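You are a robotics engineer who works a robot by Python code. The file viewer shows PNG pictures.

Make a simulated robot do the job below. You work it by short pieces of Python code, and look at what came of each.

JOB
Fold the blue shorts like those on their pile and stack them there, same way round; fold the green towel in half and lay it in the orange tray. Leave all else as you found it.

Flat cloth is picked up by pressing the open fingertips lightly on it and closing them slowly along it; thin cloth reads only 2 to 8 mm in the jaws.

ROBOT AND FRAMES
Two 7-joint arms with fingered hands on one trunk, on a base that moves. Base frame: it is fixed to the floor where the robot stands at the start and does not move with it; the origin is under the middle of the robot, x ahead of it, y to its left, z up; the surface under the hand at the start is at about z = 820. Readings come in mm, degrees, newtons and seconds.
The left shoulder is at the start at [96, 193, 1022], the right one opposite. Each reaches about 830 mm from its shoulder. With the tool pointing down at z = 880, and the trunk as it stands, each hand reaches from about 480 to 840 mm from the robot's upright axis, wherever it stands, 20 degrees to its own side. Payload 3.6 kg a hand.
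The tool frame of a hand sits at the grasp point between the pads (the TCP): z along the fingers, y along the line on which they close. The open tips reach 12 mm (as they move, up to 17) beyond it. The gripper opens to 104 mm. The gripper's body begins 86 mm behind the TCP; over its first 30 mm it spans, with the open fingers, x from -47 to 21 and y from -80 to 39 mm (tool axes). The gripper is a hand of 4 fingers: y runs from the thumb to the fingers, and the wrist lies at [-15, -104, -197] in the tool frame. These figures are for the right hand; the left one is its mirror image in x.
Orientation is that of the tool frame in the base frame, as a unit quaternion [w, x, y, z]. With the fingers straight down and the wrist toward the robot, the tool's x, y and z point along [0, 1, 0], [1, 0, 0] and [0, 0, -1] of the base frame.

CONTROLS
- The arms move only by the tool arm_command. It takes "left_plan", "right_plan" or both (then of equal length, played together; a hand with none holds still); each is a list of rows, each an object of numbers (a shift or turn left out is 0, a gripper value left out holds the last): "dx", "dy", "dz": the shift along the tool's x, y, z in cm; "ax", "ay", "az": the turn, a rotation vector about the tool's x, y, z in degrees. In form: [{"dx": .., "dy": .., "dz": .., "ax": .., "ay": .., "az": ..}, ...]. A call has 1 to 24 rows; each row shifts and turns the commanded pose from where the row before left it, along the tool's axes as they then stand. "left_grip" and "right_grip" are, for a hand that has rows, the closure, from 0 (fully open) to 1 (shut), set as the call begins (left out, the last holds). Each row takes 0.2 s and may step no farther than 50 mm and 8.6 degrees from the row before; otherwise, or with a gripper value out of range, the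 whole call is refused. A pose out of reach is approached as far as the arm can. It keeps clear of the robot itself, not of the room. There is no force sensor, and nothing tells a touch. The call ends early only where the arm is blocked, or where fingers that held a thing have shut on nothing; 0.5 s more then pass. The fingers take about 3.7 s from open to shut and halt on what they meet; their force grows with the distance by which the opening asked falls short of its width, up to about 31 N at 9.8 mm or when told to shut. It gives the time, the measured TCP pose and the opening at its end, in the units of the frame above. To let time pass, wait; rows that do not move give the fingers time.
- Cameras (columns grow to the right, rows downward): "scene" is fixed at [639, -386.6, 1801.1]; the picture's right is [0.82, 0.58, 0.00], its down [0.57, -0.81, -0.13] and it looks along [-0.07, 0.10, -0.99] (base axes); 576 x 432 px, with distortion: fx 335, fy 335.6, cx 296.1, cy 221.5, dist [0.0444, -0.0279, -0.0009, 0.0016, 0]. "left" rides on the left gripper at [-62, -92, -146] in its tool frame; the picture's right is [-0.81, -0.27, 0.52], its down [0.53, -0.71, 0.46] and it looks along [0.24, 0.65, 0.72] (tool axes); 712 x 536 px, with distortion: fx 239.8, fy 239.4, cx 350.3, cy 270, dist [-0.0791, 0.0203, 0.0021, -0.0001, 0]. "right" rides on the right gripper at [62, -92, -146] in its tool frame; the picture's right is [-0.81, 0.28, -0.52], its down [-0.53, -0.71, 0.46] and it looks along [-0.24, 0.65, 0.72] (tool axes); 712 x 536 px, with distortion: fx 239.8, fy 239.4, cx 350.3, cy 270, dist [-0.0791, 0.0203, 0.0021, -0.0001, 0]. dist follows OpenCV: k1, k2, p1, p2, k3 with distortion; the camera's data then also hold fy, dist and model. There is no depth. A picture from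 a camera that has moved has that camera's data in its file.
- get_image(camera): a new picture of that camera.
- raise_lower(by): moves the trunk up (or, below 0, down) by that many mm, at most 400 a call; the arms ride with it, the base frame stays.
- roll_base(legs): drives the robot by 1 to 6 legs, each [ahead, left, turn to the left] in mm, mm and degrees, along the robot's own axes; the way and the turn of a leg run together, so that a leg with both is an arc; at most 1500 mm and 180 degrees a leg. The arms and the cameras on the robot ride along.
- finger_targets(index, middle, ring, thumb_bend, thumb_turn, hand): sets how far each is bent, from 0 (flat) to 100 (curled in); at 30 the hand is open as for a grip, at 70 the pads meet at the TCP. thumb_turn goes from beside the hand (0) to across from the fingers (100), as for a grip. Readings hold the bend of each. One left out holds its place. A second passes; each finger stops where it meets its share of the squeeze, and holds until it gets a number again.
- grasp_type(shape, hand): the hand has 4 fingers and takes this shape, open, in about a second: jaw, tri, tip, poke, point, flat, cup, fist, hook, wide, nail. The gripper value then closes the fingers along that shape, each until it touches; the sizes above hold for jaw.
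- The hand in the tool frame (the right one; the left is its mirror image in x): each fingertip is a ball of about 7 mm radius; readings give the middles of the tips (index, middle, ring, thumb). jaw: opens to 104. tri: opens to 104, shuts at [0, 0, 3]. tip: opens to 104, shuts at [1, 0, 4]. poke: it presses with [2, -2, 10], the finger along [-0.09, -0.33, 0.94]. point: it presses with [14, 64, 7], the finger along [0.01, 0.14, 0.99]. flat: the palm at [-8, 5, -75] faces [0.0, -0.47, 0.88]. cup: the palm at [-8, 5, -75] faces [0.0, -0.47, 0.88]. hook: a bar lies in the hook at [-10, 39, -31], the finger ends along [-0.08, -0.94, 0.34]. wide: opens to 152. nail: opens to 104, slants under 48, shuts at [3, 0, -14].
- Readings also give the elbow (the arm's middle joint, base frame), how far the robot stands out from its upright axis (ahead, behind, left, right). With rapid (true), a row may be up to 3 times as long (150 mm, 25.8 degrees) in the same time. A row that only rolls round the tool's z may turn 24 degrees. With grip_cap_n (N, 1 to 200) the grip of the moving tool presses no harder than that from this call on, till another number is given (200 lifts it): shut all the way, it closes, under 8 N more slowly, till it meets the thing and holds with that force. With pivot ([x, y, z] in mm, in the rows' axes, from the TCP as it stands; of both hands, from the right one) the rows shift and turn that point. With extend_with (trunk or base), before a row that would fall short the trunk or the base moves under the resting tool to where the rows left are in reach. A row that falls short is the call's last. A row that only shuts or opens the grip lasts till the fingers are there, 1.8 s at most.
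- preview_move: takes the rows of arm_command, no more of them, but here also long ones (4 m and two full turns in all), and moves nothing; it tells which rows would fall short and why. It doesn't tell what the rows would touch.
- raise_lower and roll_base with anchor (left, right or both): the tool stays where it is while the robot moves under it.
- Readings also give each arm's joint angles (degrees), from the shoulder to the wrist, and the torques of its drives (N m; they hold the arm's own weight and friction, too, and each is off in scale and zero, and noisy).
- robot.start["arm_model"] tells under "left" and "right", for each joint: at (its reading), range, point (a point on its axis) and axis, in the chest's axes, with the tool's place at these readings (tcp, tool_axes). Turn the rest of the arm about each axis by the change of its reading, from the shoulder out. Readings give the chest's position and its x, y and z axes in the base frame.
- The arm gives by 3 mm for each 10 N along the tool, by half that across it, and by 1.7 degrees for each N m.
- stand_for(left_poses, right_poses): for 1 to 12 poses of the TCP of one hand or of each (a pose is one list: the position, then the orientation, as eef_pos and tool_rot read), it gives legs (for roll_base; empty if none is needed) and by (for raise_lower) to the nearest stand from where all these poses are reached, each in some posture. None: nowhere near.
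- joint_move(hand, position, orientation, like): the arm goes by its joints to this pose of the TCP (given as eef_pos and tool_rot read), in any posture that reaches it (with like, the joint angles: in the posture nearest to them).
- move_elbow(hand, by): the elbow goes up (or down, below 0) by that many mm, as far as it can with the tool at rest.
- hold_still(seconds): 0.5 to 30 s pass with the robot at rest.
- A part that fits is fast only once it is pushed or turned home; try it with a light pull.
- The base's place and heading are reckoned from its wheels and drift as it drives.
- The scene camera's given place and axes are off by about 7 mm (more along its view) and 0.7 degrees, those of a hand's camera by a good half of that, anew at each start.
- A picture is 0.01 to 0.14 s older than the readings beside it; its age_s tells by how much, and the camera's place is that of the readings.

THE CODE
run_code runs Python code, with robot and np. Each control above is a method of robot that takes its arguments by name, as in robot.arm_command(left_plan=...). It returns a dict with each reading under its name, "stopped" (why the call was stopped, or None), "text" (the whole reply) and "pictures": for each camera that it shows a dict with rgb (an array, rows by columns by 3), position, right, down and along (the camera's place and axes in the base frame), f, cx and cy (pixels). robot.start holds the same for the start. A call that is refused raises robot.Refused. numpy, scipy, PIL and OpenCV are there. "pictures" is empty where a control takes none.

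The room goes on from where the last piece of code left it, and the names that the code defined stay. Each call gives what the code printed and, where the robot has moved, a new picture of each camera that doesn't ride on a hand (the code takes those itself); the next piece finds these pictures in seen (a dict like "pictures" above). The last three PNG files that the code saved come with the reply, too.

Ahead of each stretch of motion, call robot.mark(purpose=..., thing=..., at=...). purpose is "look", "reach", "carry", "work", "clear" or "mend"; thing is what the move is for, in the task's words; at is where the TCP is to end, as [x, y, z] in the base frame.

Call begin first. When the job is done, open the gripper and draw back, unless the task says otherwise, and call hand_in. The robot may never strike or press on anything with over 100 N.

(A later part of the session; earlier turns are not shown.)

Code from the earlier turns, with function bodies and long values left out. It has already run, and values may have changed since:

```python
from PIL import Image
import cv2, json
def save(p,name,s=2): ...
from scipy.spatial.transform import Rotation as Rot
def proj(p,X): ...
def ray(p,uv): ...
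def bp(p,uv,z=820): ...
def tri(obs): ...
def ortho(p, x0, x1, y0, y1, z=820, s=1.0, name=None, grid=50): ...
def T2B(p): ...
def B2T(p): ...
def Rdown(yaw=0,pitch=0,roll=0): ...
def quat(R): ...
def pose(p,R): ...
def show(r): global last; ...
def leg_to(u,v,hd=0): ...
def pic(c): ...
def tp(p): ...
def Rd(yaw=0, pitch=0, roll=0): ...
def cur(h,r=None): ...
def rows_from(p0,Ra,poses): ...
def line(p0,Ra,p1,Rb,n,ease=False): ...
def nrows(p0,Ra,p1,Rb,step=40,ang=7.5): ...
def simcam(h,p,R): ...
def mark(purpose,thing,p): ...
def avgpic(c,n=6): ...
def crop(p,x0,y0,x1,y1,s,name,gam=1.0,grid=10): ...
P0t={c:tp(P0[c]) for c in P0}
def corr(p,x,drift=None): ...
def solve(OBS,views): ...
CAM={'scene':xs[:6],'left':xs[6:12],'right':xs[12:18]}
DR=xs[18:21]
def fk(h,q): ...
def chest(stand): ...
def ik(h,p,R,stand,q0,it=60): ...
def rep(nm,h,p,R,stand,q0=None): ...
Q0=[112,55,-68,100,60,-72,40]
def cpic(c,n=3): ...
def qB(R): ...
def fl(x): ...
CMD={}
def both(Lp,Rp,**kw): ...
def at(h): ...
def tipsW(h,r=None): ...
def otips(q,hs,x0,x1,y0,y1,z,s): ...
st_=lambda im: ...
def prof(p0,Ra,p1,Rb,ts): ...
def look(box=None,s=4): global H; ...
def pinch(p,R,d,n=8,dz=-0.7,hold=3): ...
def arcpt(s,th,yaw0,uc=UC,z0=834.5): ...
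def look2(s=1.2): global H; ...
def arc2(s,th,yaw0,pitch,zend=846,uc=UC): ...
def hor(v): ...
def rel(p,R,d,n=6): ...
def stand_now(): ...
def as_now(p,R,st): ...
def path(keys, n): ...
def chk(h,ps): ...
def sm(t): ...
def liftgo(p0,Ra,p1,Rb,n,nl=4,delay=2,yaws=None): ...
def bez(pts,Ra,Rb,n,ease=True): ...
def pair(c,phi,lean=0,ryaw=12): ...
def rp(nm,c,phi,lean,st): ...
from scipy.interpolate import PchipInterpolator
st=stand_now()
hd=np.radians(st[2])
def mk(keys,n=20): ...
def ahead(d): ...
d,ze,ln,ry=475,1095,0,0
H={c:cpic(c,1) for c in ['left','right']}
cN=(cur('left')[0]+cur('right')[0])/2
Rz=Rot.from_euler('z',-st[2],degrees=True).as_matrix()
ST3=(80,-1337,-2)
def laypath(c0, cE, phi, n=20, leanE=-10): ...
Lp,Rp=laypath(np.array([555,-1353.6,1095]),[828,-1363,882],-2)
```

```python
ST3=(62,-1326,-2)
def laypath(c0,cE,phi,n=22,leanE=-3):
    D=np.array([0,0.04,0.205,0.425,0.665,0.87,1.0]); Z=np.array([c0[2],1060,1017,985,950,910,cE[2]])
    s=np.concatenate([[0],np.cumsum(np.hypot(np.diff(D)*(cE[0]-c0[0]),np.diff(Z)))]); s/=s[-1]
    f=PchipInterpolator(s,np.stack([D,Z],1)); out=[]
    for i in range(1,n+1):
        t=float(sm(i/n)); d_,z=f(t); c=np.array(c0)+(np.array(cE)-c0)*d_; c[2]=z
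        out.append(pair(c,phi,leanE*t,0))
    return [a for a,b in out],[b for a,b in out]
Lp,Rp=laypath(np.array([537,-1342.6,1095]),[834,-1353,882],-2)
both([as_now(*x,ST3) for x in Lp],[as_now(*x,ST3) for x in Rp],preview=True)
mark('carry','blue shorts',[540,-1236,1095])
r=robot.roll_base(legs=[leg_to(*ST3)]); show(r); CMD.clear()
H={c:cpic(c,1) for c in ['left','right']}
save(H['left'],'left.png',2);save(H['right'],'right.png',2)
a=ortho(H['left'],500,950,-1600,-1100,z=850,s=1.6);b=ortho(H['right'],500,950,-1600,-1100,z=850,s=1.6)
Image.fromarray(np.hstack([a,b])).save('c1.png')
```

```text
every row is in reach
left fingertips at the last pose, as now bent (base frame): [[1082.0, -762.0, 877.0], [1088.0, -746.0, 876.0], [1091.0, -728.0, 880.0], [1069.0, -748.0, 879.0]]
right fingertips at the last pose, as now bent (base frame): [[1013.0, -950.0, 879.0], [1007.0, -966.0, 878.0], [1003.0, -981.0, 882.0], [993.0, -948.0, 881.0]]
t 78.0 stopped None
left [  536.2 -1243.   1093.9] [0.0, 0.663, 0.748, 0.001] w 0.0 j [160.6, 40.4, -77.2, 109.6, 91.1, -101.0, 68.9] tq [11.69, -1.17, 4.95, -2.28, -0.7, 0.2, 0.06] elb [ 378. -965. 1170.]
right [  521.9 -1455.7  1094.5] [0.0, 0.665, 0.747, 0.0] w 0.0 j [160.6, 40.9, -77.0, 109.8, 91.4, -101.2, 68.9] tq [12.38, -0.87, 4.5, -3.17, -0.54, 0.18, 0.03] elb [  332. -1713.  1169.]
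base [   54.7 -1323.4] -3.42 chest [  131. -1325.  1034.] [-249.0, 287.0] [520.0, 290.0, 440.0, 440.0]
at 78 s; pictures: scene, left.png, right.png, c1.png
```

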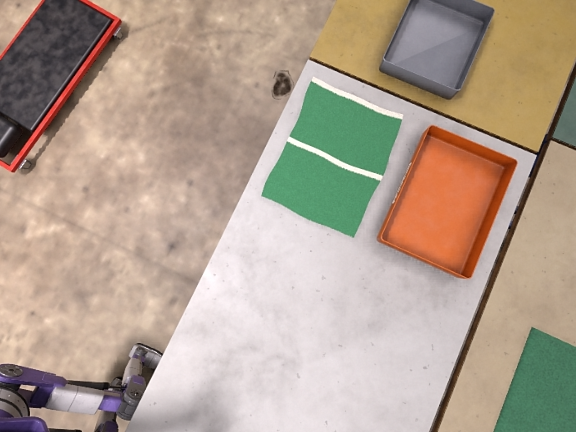

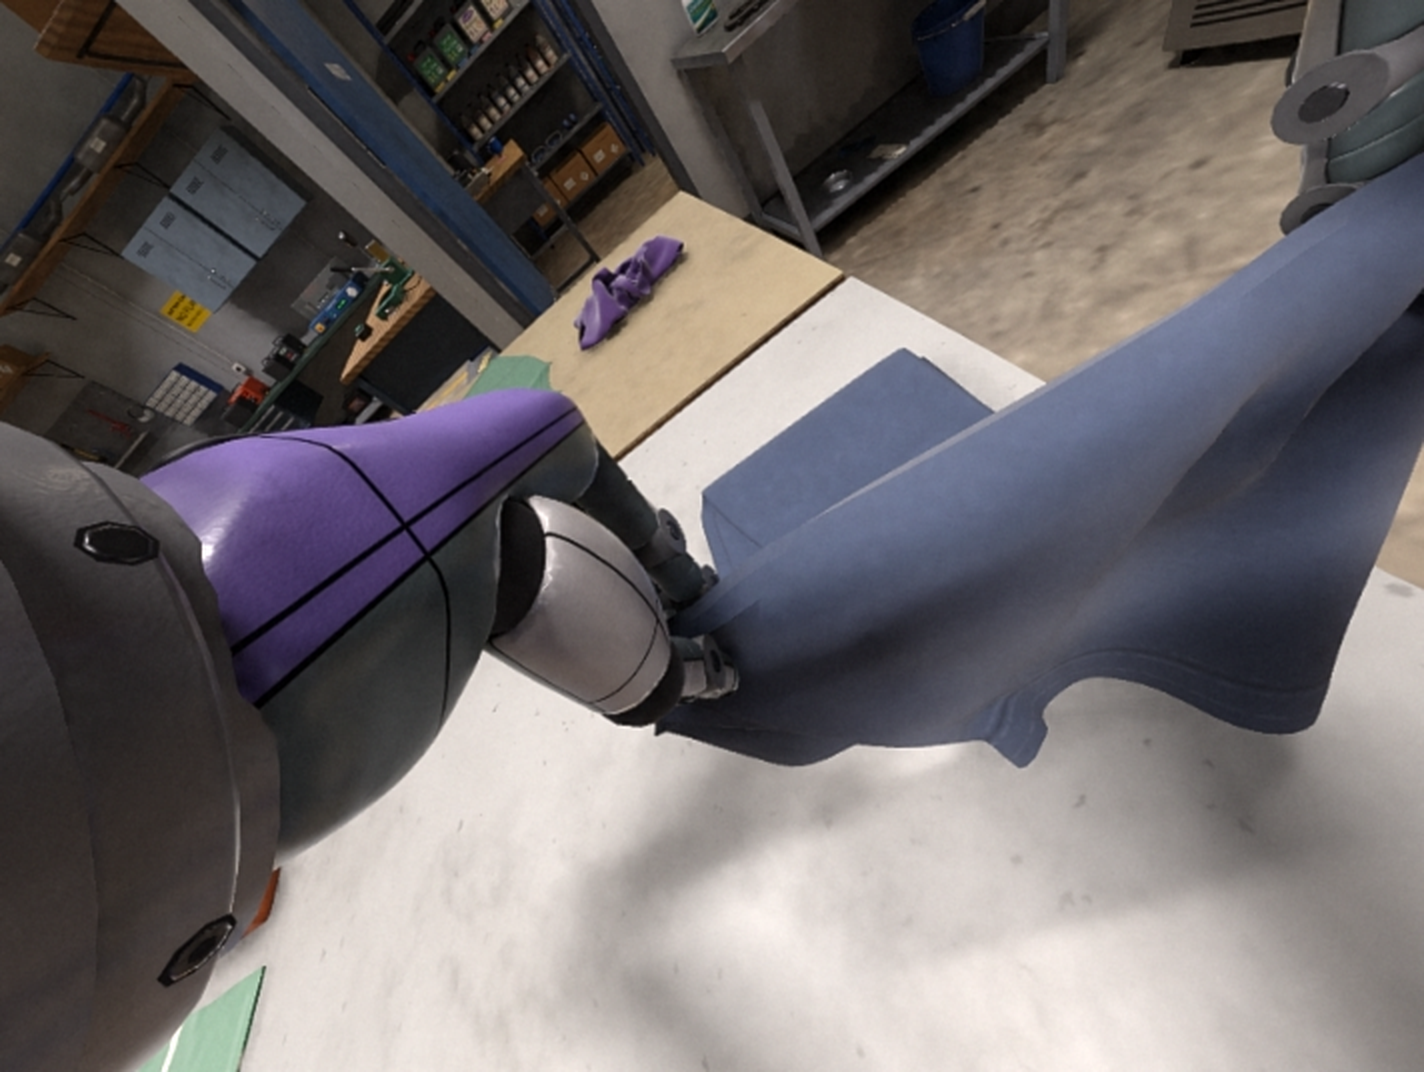

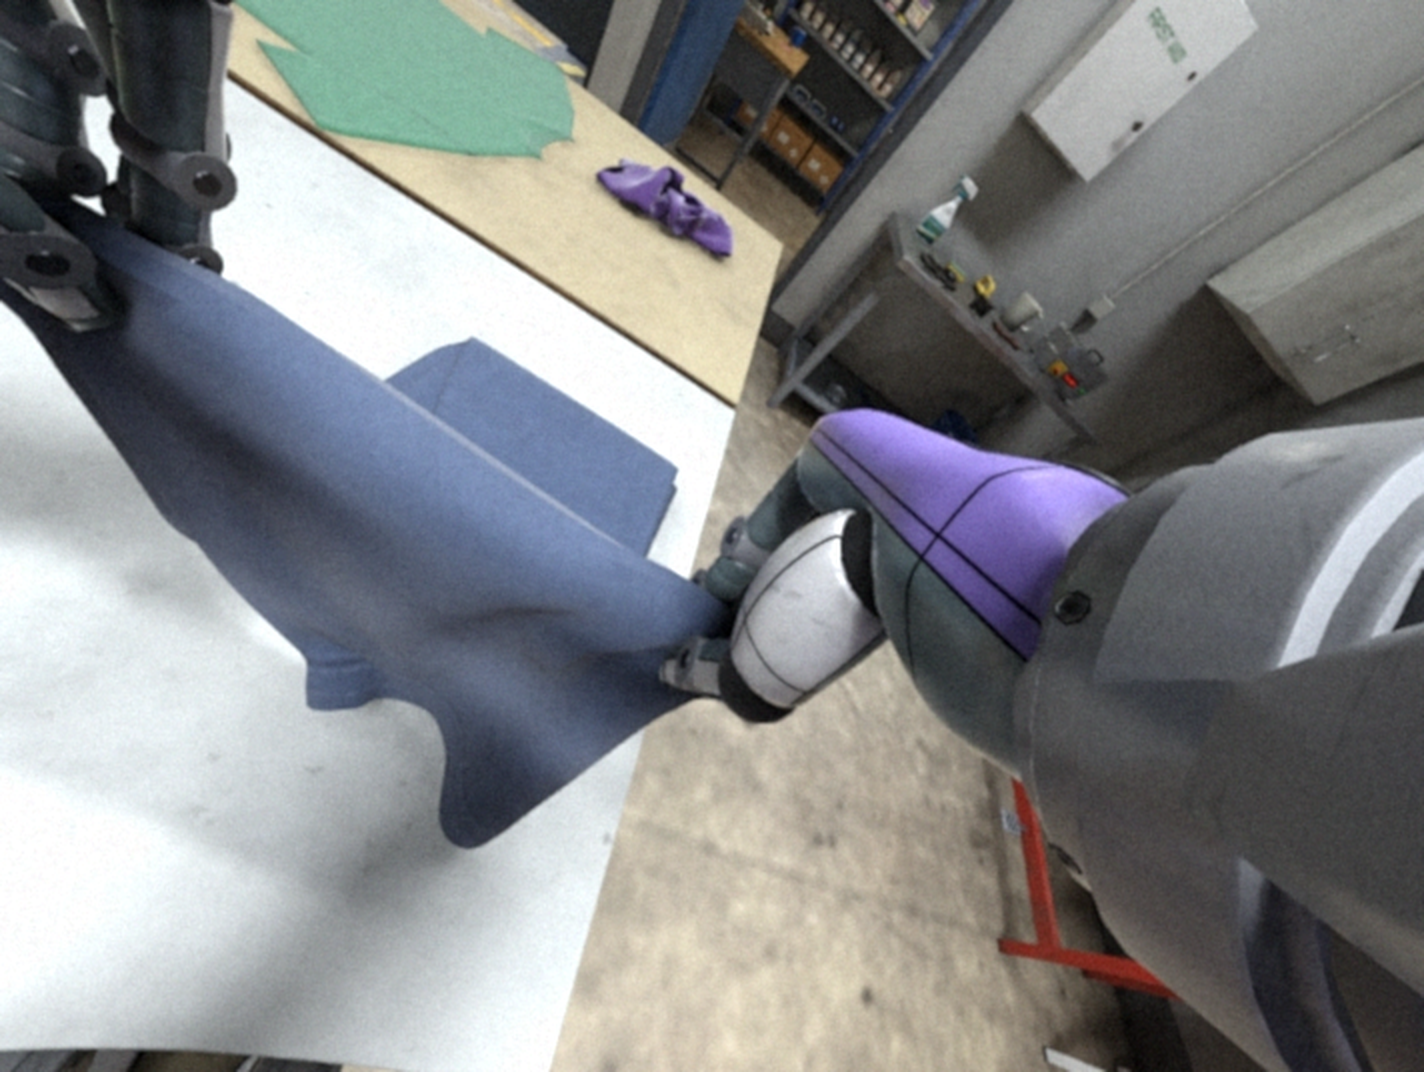

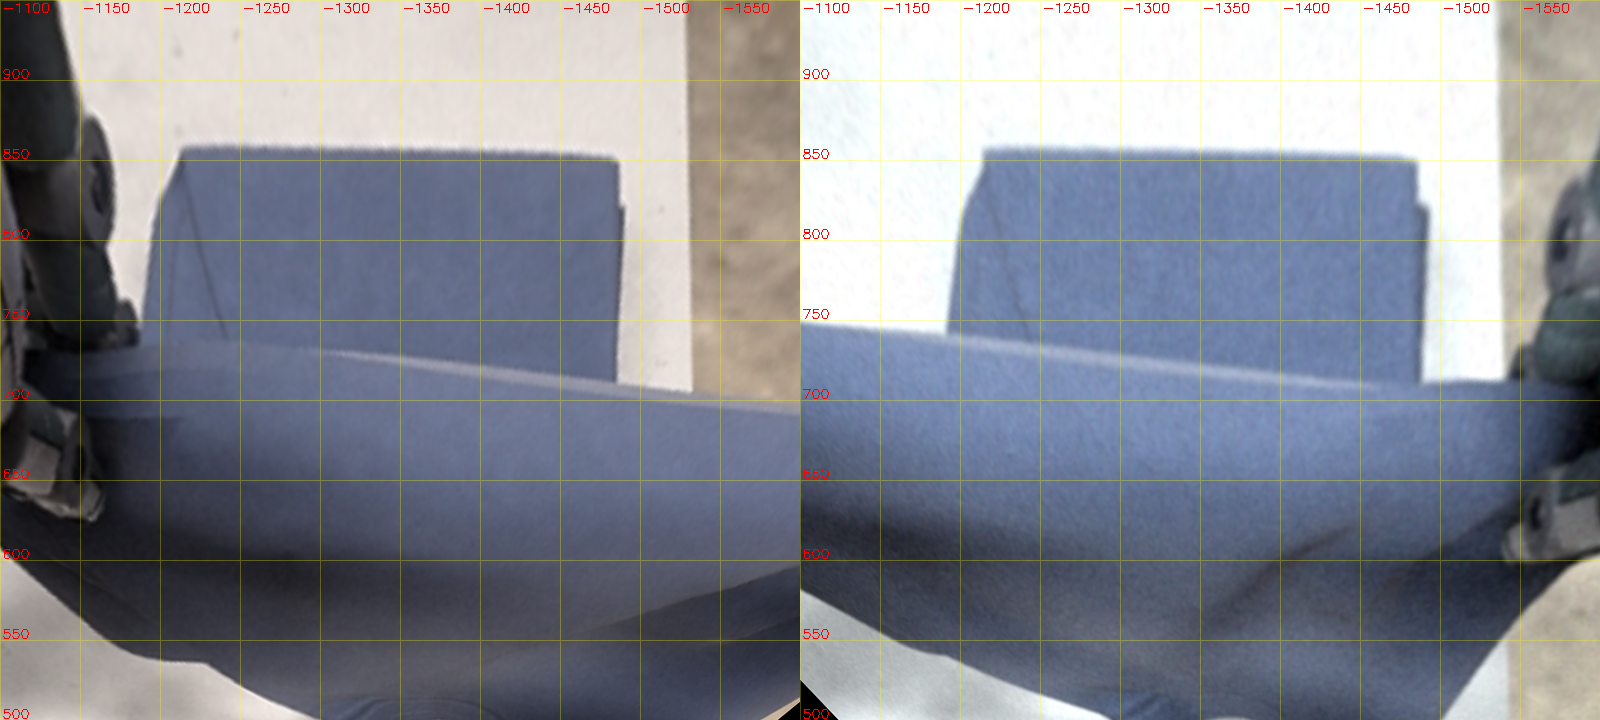

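```python
c0=(cur('left')[0]+cur('right')[0])/2; cE=np.array([831,-1349,882.])
def laypath(c0,cE,n=22,leanE=-3):
    D=np.array([0,0.05,0.22,0.435,0.67,0.87,1.0]); Z=np.array([c0[2],1060,1017,985,950,910,cE[2]])
    s=np.concatenate([[0],np.cumsum(np.hypot(np.diff(D)*(cE[0]-c0[0]),np.diff(Z)))]); s/=s[-1]
    f=PchipInterpolator(s,np.stack([D,Z],1)); out=[]
    for i in range(1,n+1):
        t=float(sm(i/n)); d_,z=f(t); c=c0+(cE-c0)*d_; c[2]=z; w=float(sm(i/5))
        c[1]=c0[1]*(1-w)+w*(cE[1]+(1-d_)*7)
        out.append(pair(c,-3.8*(1-w)-0.3*w,leanE*t,0))
    return [a for a,b in out],[b for a,b in out]
Lp,Rp=laypath(c0,cE); both(Lp,Rp,preview=True)
mark('carry','blue shorts',Lp[-1][0])
r=both(Lp[:14],Rp[:14]); look2()
```

```text
right hand would fall short: row 22 (row 22: the arm is stretched; short by 4.0 mm and 0.0 degrees; the last pose is in reach with the trunk moved by -50.0 mm; with extend_with the robot looks for a place from which the rows are in reach)
left fingertips at the last pose, as now bent (base frame): [[1042.0, -1081.0, 878.0], [1040.0, -1065.0, 877.0], [1035.0, -1047.0, 881.0], [1024.0, -1075.0, 880.0]]
right fingertips at the last pose, as now bent (base frame): [[1073.0, -1279.0, 879.0], [1076.0, -1296.0, 878.0], [1080.0, -1311.0, 882.0], [1056.0, -1286.0, 881.0]]
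t 82.3 stopped None
left [  728.  -1240.1   952.1] [-0.012, 0.644, 0.765, -0.012] w 0.0 j [141.6, 30.8, -88.9, 79.8, 73.1, -79.2, 53.0] tq [17.82, 0.21, 5.89, -0.13, -0.63, 0.43, 0.09] elb [  439. -1015.  1094.]
right [  727.2 -1452.9   951.6] [-0.009, 0.643, 0.765, -0.014] w 0.0 j [140.1, 26.6, -87.2, 74.6, 74.0, -77.0, 46.4] tq [18.35, 0.27, 5.24, -0.9, -0.47, 0.41, 0.1] elb [  412. -1648.  1090.]
base [   54.6 -1323.5] -3.42 chest [  131. -1325.  1033.] [-249.0, 287.0] [730.0, 290.0, 390.0, 370.0]
left err [-0.1  0.  -0. ] [-0.07  0.17  0.1 ] bend [70.0, 70.0, 71.0, 67.0, 100.0] tips [[-5.9, 2.6, 3.9], [10.5, 4.4, 4.4], [27.9, 0.5, 1.5], [2.9, -13.6, 3.4]]
right err [ 0.2  0.2 -0.5] [-0.11 -0.24  0.02] bend [71.0, 72.0, 72.0, 58.0, 100.0] tips [[6.0, -1.7, 3.5], [-11.2, -0.6, 4.1], [-26.8, 0.1, 0.3], [2.2, -18.8, 1.8]]
at 83 s; pictures: scene, left.png, right.png
```

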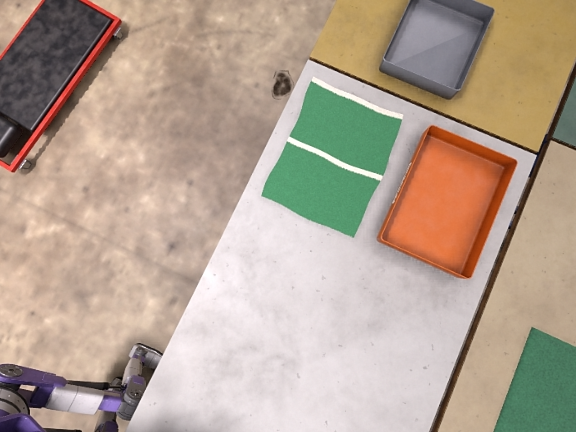

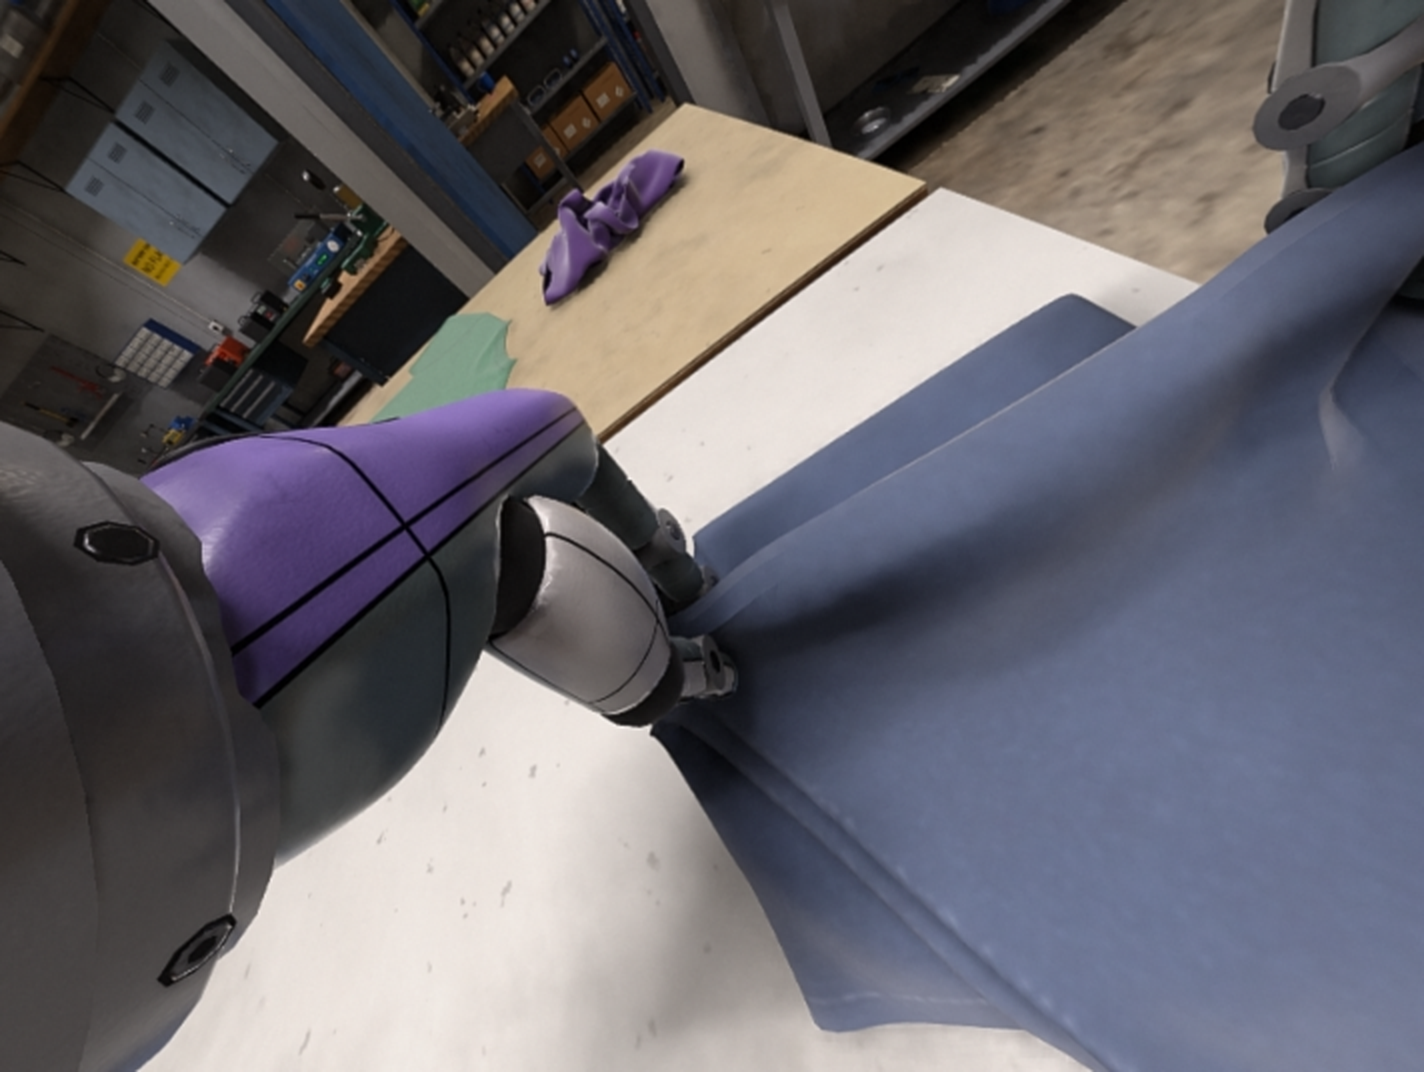

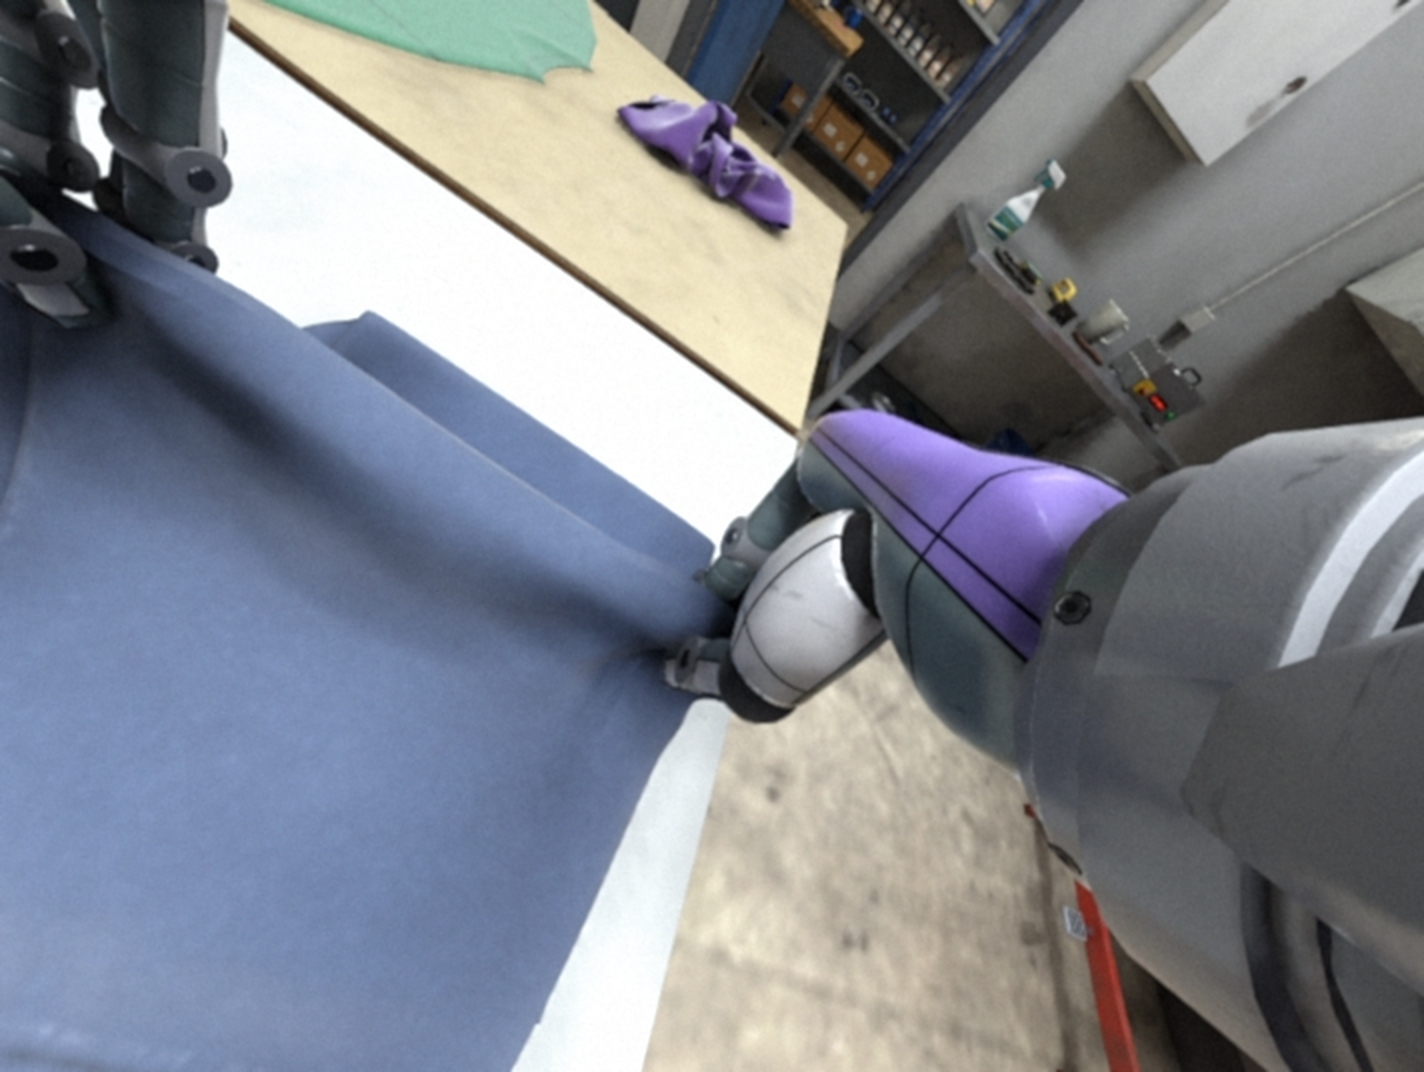

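```python
c1=(at('left')[0]+at('right')[0])/2; cE=np.array([826,-1349,880.])
pts=bez([c1,[790,-1348,918],cE],np.eye(3),np.eye(3),7)
prs=[pair(p,-0.3,-2+3*(i+1)/7,0) for i,(p,_) in enumerate(pts)]
Lp=[a for a,b in prs];Rp=[b for a,b in prs]; both(Lp,Rp,preview=True)
mark('carry','blue shorts',Lp[-1][0])
r=both(Lp,Rp); look2()
```

```text
every row is in reach
left fingertips at the last pose, as now bent (base frame): [[1038.0, -1081.0, 876.0], [1036.0, -1066.0, 875.0], [1030.0, -1048.0, 879.0], [1019.0, -1076.0, 877.0]]
right fingertips at the last pose, as now bent (base frame): [[1068.0, -1280.0, 877.0], [1071.0, -1296.0, 876.0], [1075.0, -1312.0, 880.0], [1051.0, -1287.0, 878.0]]
t 84.9 stopped None
left [  825.9 -1242.4   881.1] [0.007, 0.642, 0.767, 0.008] w 0.0 j [131.7, 17.5, -88.4, 49.2, 68.4, -64.5, 39.3] tq [19.56, 1.3, 4.09, 0.82, -0.56, 0.7, 0.12] elb [  467. -1086.  1048.]
right [  824.6 -1454.7   880.5] [0.008, 0.643, 0.766, 0.006] w 0.0 j [130.8, 10.4, -85.8, 38.8, 71.0, -62.0, 28.8] tq [20.53, 0.83, 3.04, 0.2, -0.39, 0.5, 0.05] elb [  445. -1564.  1045.]
base [   54.6 -1323.5] -3.42 chest [  131. -1325.  1034.] [-249.0, 287.0] [820.0, 290.0, 320.0, 290.0]
left err [-0.6  0.1  1.1] [-0.22 -0.02 -0.22] bend [70.0, 70.0, 71.0, 67.0, 100.0] tips [[-5.9, 2.6, 3.9], [10.5, 4.4, 4.4], [27.9, 0.5, 1.5], [2.9, -13.6, 3.4]]
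right err [-0.9  0.8  0.5] [-0.12 -0.26 -0.06] bend [71.0, 72.0, 72.0, 58.0, 100.0] tips [[6.0, -1.7, 3.5], [-11.2, -0.6, 4.1], [-26.8, 0.1, 0.3], [2.2, -18.8, 1.8]]
at 85 s; pictures: scene, left.png, right.png
```

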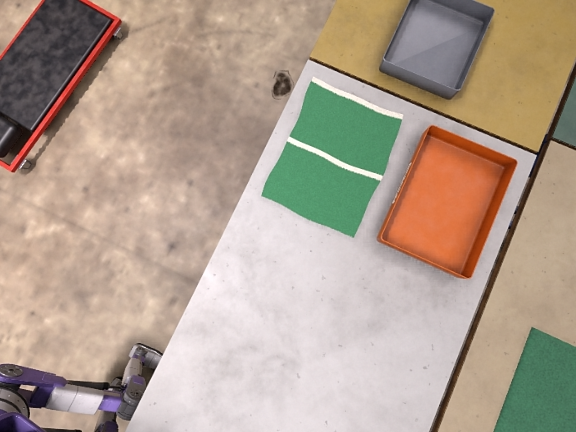

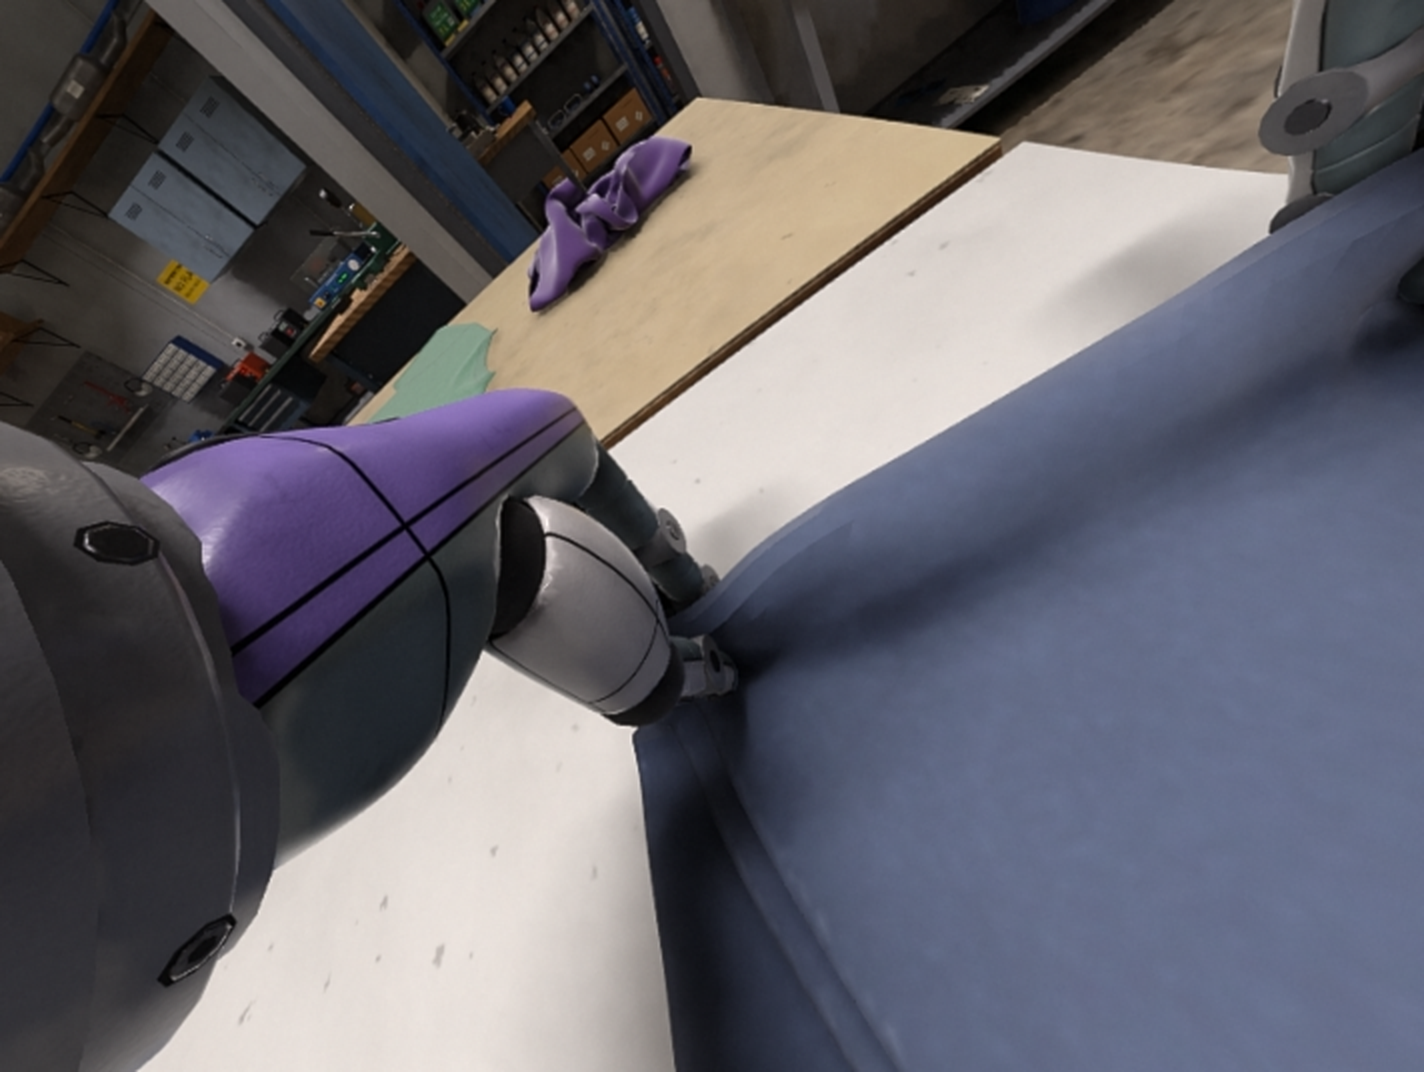

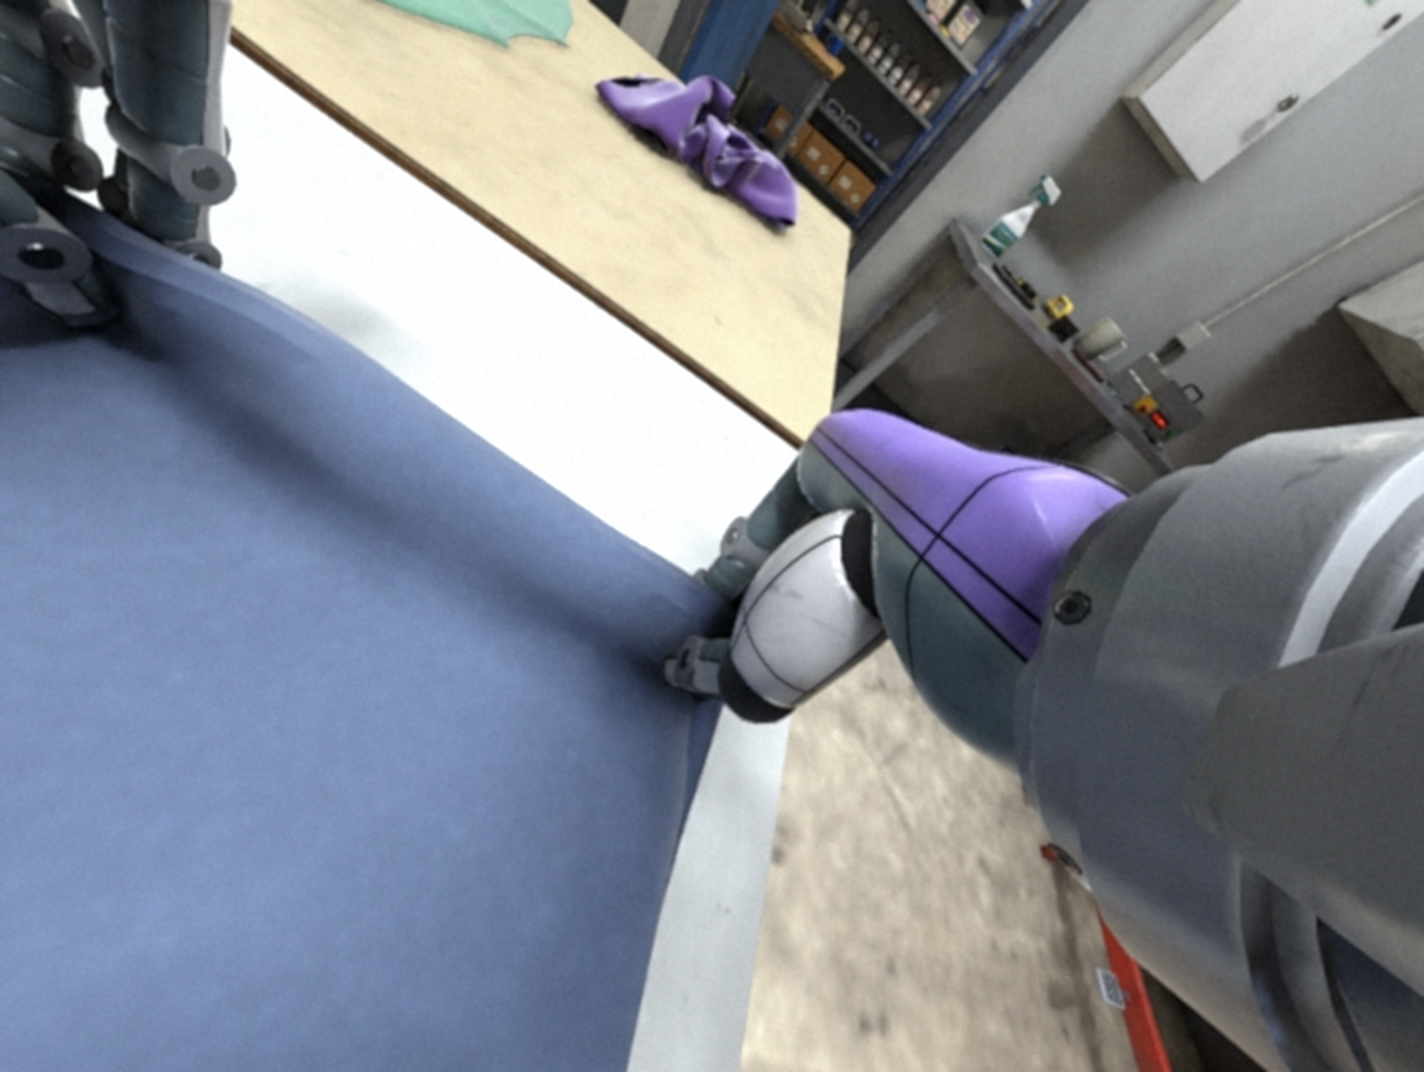

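```python
prs=[pair(cE+np.array([2.6*i,0,1.0*i+0.09*i*i]),-0.3,1+1.3*i,0) for i in range(1,11)]
c2=cE+[26,0,19]
prs+=[pair(c2+np.array(d),-0.3,14,0) for d in [[0,0,14],[-1,0,34],[-6,0,56]]]
Lp=[a for a,b in prs];Rp=[b for a,b in prs]; both(Lp,Rp,preview=True)
mark('clear','blue shorts',Lp[-1][0])
r=both(Lp,Rp,left_grip=0.36,right_grip=0.36); look2()
```

```text
every row is in reach
left fingertips at the last pose, as now bent (base frame): [[1058.0, -1078.0, 952.0], [1056.0, -1062.0, 951.0], [1049.0, -1045.0, 955.0], [1040.0, -1072.0, 949.0]]
right fingertips at the last pose, as now bent (base frame): [[1089.0, -1276.0, 952.0], [1092.0, -1293.0, 951.0], [1095.0, -1309.0, 955.0], [1072.0, -1283.0, 949.0]]
t 88.0 stopped None
left [  845.9 -1242.1   955.6] [0.077, 0.638, 0.76, 0.093] w 66.3 j [137.0, 20.7, -89.3, 56.5, 60.9, -60.3, 46.3] tq [19.12, 0.53, 5.03, 0.33, -0.46, 0.61, 0.08] elb [  460. -1068.  1075.]
right [  845.  -1454.3   955.1] [0.077, 0.639, 0.759, 0.095] w 67.9 j [135.9, 15.0, -87.3, 48.5, 64.8, -56.4, 37.6] tq [20.43, 0.57, 4.04, -0.15, -0.31, 0.5, 0.08] elb [  437. -1589.  1072.]
base [   54.6 -1323.5] -3.42 chest [  131. -1325.  1033.] [-249.0, 287.0] [860.0, 290.0, 340.0, 310.0]
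left err [-0.6  0.4  0.6] [ 0.13  0.11 -0.05] bend [44.0, 45.0, 44.0, 45.0, 99.0] tips [[-5.9, 40.4, 4.3], [11.1, 40.9, 3.4], [27.9, 42.0, 1.0], [0.0, -40.8, 3.0]]
right err [-0.5  1.2  0.1] [-0.05  0.23  0.13] bend [44.0, 44.0, 45.0, 44.0, 99.0] tips [[6.2, 39.6, 3.0], [-11.3, 41.5, 4.1], [-28.3, 40.9, -0.2], [0.0, -41.5, 2.5]]
at 88 s; pictures: scene, left.png, right.png
```

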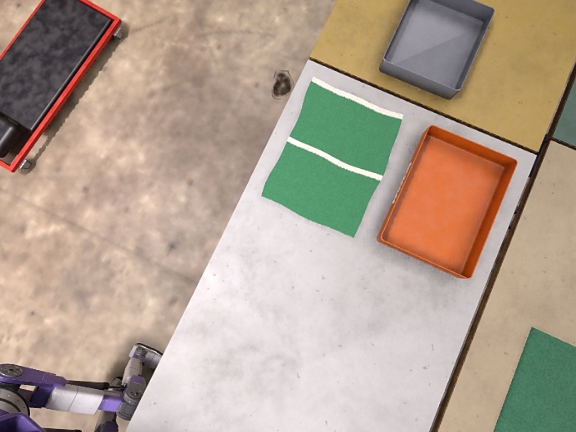

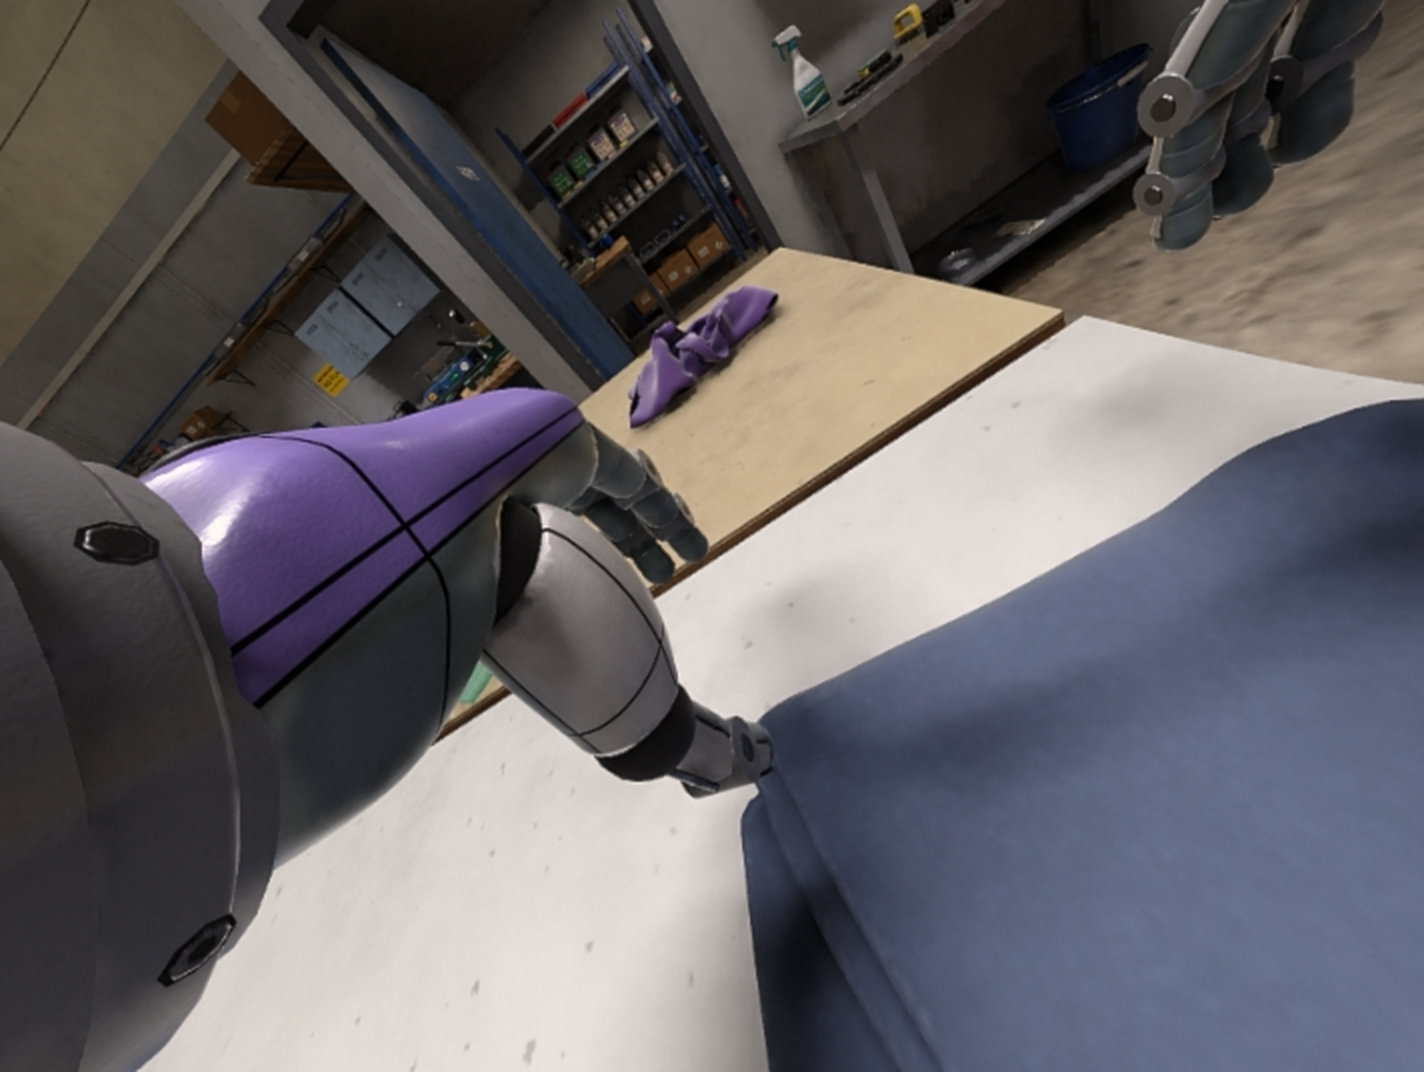

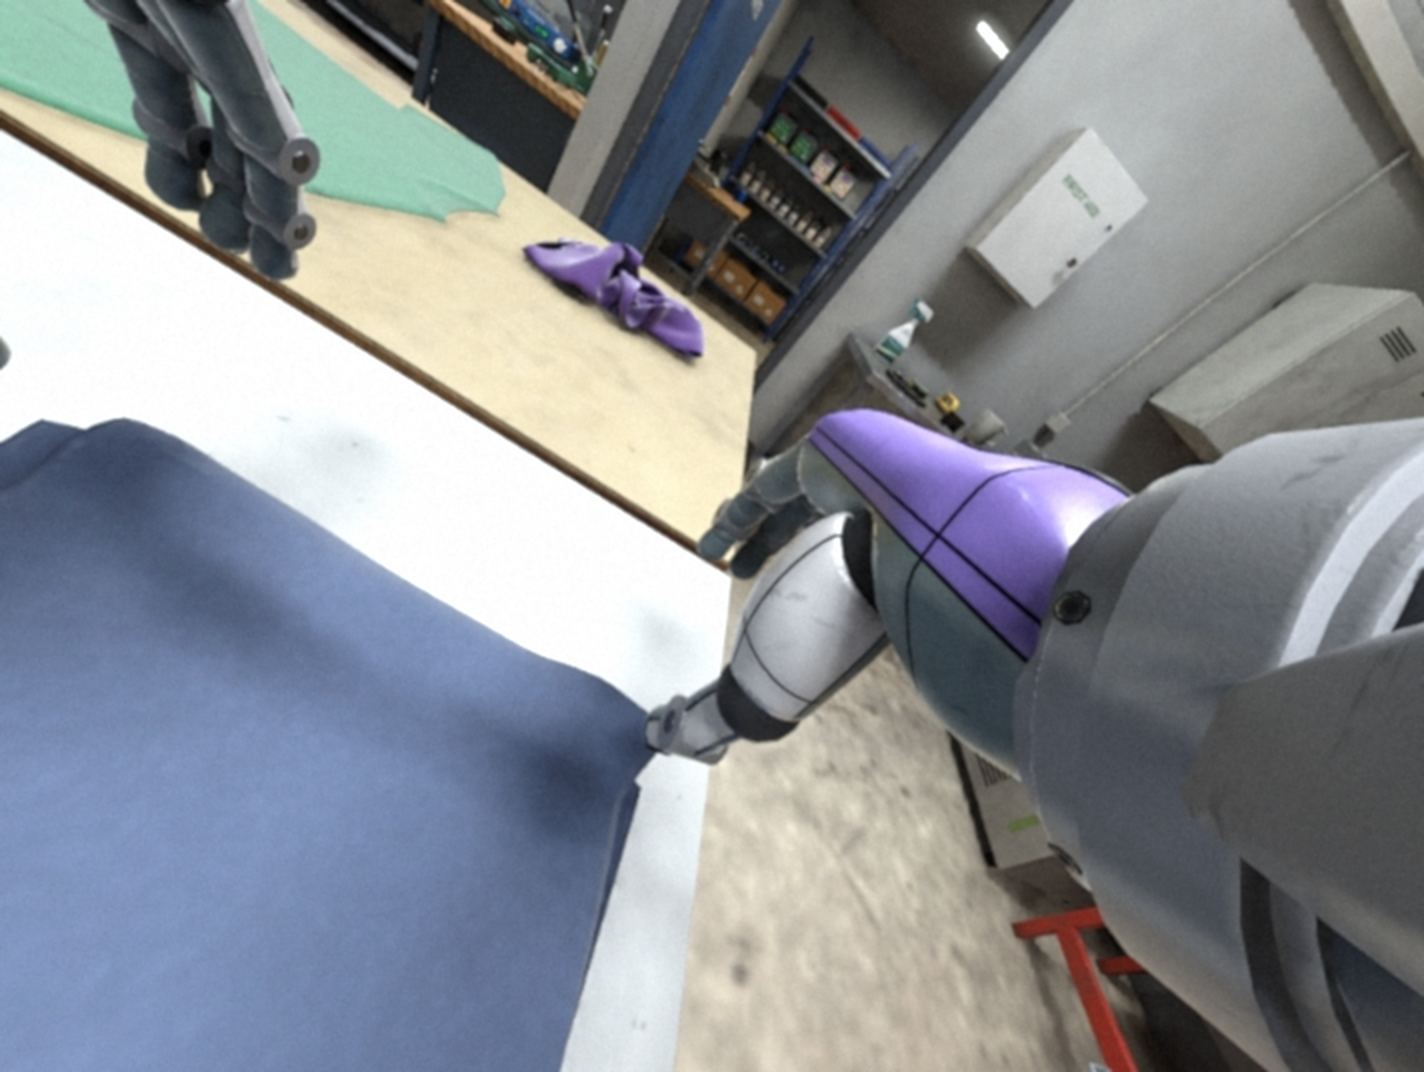

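```python
SC=cpic('scene',6)
a=ortho(SC,300,1050,-420,120,z=826,s=1.4); b=ortho(SC,300,1050,-420,120,z=886,s=1.4)
Image.fromarray(np.hstack([a,b])).save('c1.png')
cL0=corr(P0t['left'],CAM['left'],DR); cR0=corr(P0t['right'],CAM['right'],DR)
for nm,o in [('rim near right',[(cL0,(445,140)),(cR0,(301,138)),(SC,(381,239))]),('rim far right',[(cL0,(361,113.5)),(cR0,(323,100)),(SC,(470,277))]),('rim near left',[(cR0,(120,26)),(SC,(430,125))]),('rim far left',[(cR0,(196,13.5)),(SC,(516,160))]),('floor far right',[(cL0,(370.5,136)),(cR0,(312,114)),(SC,(459,273))]),('floor far left',[(cR0,(197,40)),(SC,(503.5,167))]),('foot near right',[(cL0,(453.5,173)),(cR0,(292,157)),(SC,(376.5,239))])]:
    X,e=tri(o); print(nm,X.round(),e)
for ST4 in [(110,-640,55),(130,-680,65),(80,-600,45)]:
    print(ST4); rep('t','left',[397,-157,834],Rd(90),ST4,Q0); rep('t','right',[625,-157,834],Rd(90),ST4,Q0)
ST4=(110,-660,58)
pile=np.array([[585,-1290,860],[580,-1490,860],[860,-1495,860],[865,-1200,860],[660,-1180,860]],float)
ims=[]
for z in [1010,1060]:
    row=[]
    for h,p in [('left',[397,-157,z]),('right',[625,-157,z])]:
        pp,R=as_now(p,Rd(90),ST4); q=simcam(h,pp,R); im=H[h]['rgb'].copy(); print(h,pp.round())
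        dense=np.concatenate([np.linspace(pile[i],pile[(i+1)%5],20) for i in range(5)]); uv=proj(q,dense)
        for w in uv[~np.isnan(uv).any(1)]: cv2.circle(im,(int(w[0]),int(w[1])),2,(255,0,0),-1)
        row.append(im)
    ims.append(np.hstack(row))
Image.fromarray(np.vstack(ims)).save('sim.png')
```

```text
rim near right [ 724. -329.  883.] [array([-0.1,  0.7]), array([ 0.6, -0. ]), array([ 0. , -0.2])]
rim far right [ 974. -324.  882.] [array([-0.8,  0.7]), array([ 0.1, -0.5]), array([-0.9,  0.6])]
rim near left [717.  21. 885.] [array([0.6, 0.4]), array([ 0. , -0.3])]
rim far left [969.  28. 880.] [array([-0.1, -0.1]), array([-0. ,  0.1])]
floor far right [ 965. -316.  834.] [array([-0.6,  1.1]), array([ 0.9, -0.2]), array([-0.4, -0.1])]
floor far left [969.  24. 827.] [array([0., 0.]), array([ 0., -0.])]
foot near right [ 722. -327.  828.] [array([-0.4, -0.2]), array([-0.3, -0. ]), array([-0.3,  0.2])]
(110, -640, 55)
t left err 0.0 marg 15 [ 136.   20.  -99.  103.   64. -100.  117.] elb [ 114. -157. 1066.]
t right err 0.0 marg 48 [113.  35. -64.  73.  75. -67.  -2.] elb [ 605. -542.  970.]
(130, -680, 65)
t left err 0.0 marg 19 [132.  11. -95.  92.  59. -96. 105.] elb [  97. -213. 1047.]
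t right err 0.0 marg 49 [112.  45. -63.  77.  74. -66.   3.] elb [ 627. -544.  972.]
(80, -600, 45)
t left err 0.0 marg 13 [ 139.   26. -103.  110.   69. -102.  127.] elb [ 139. -112. 1079.]
t right err 0.0 marg 48 [115.  25. -64.  65.  77. -67. -10.] elb [ 565. -535.  973.]
left [  634. -1335.  1010.]
right [  743. -1535.  1010.]
left [  634. -1335.  1060.]
right [  743. -1535.  1060.]
at 88 s; pictures: c1.png, sim.png
```

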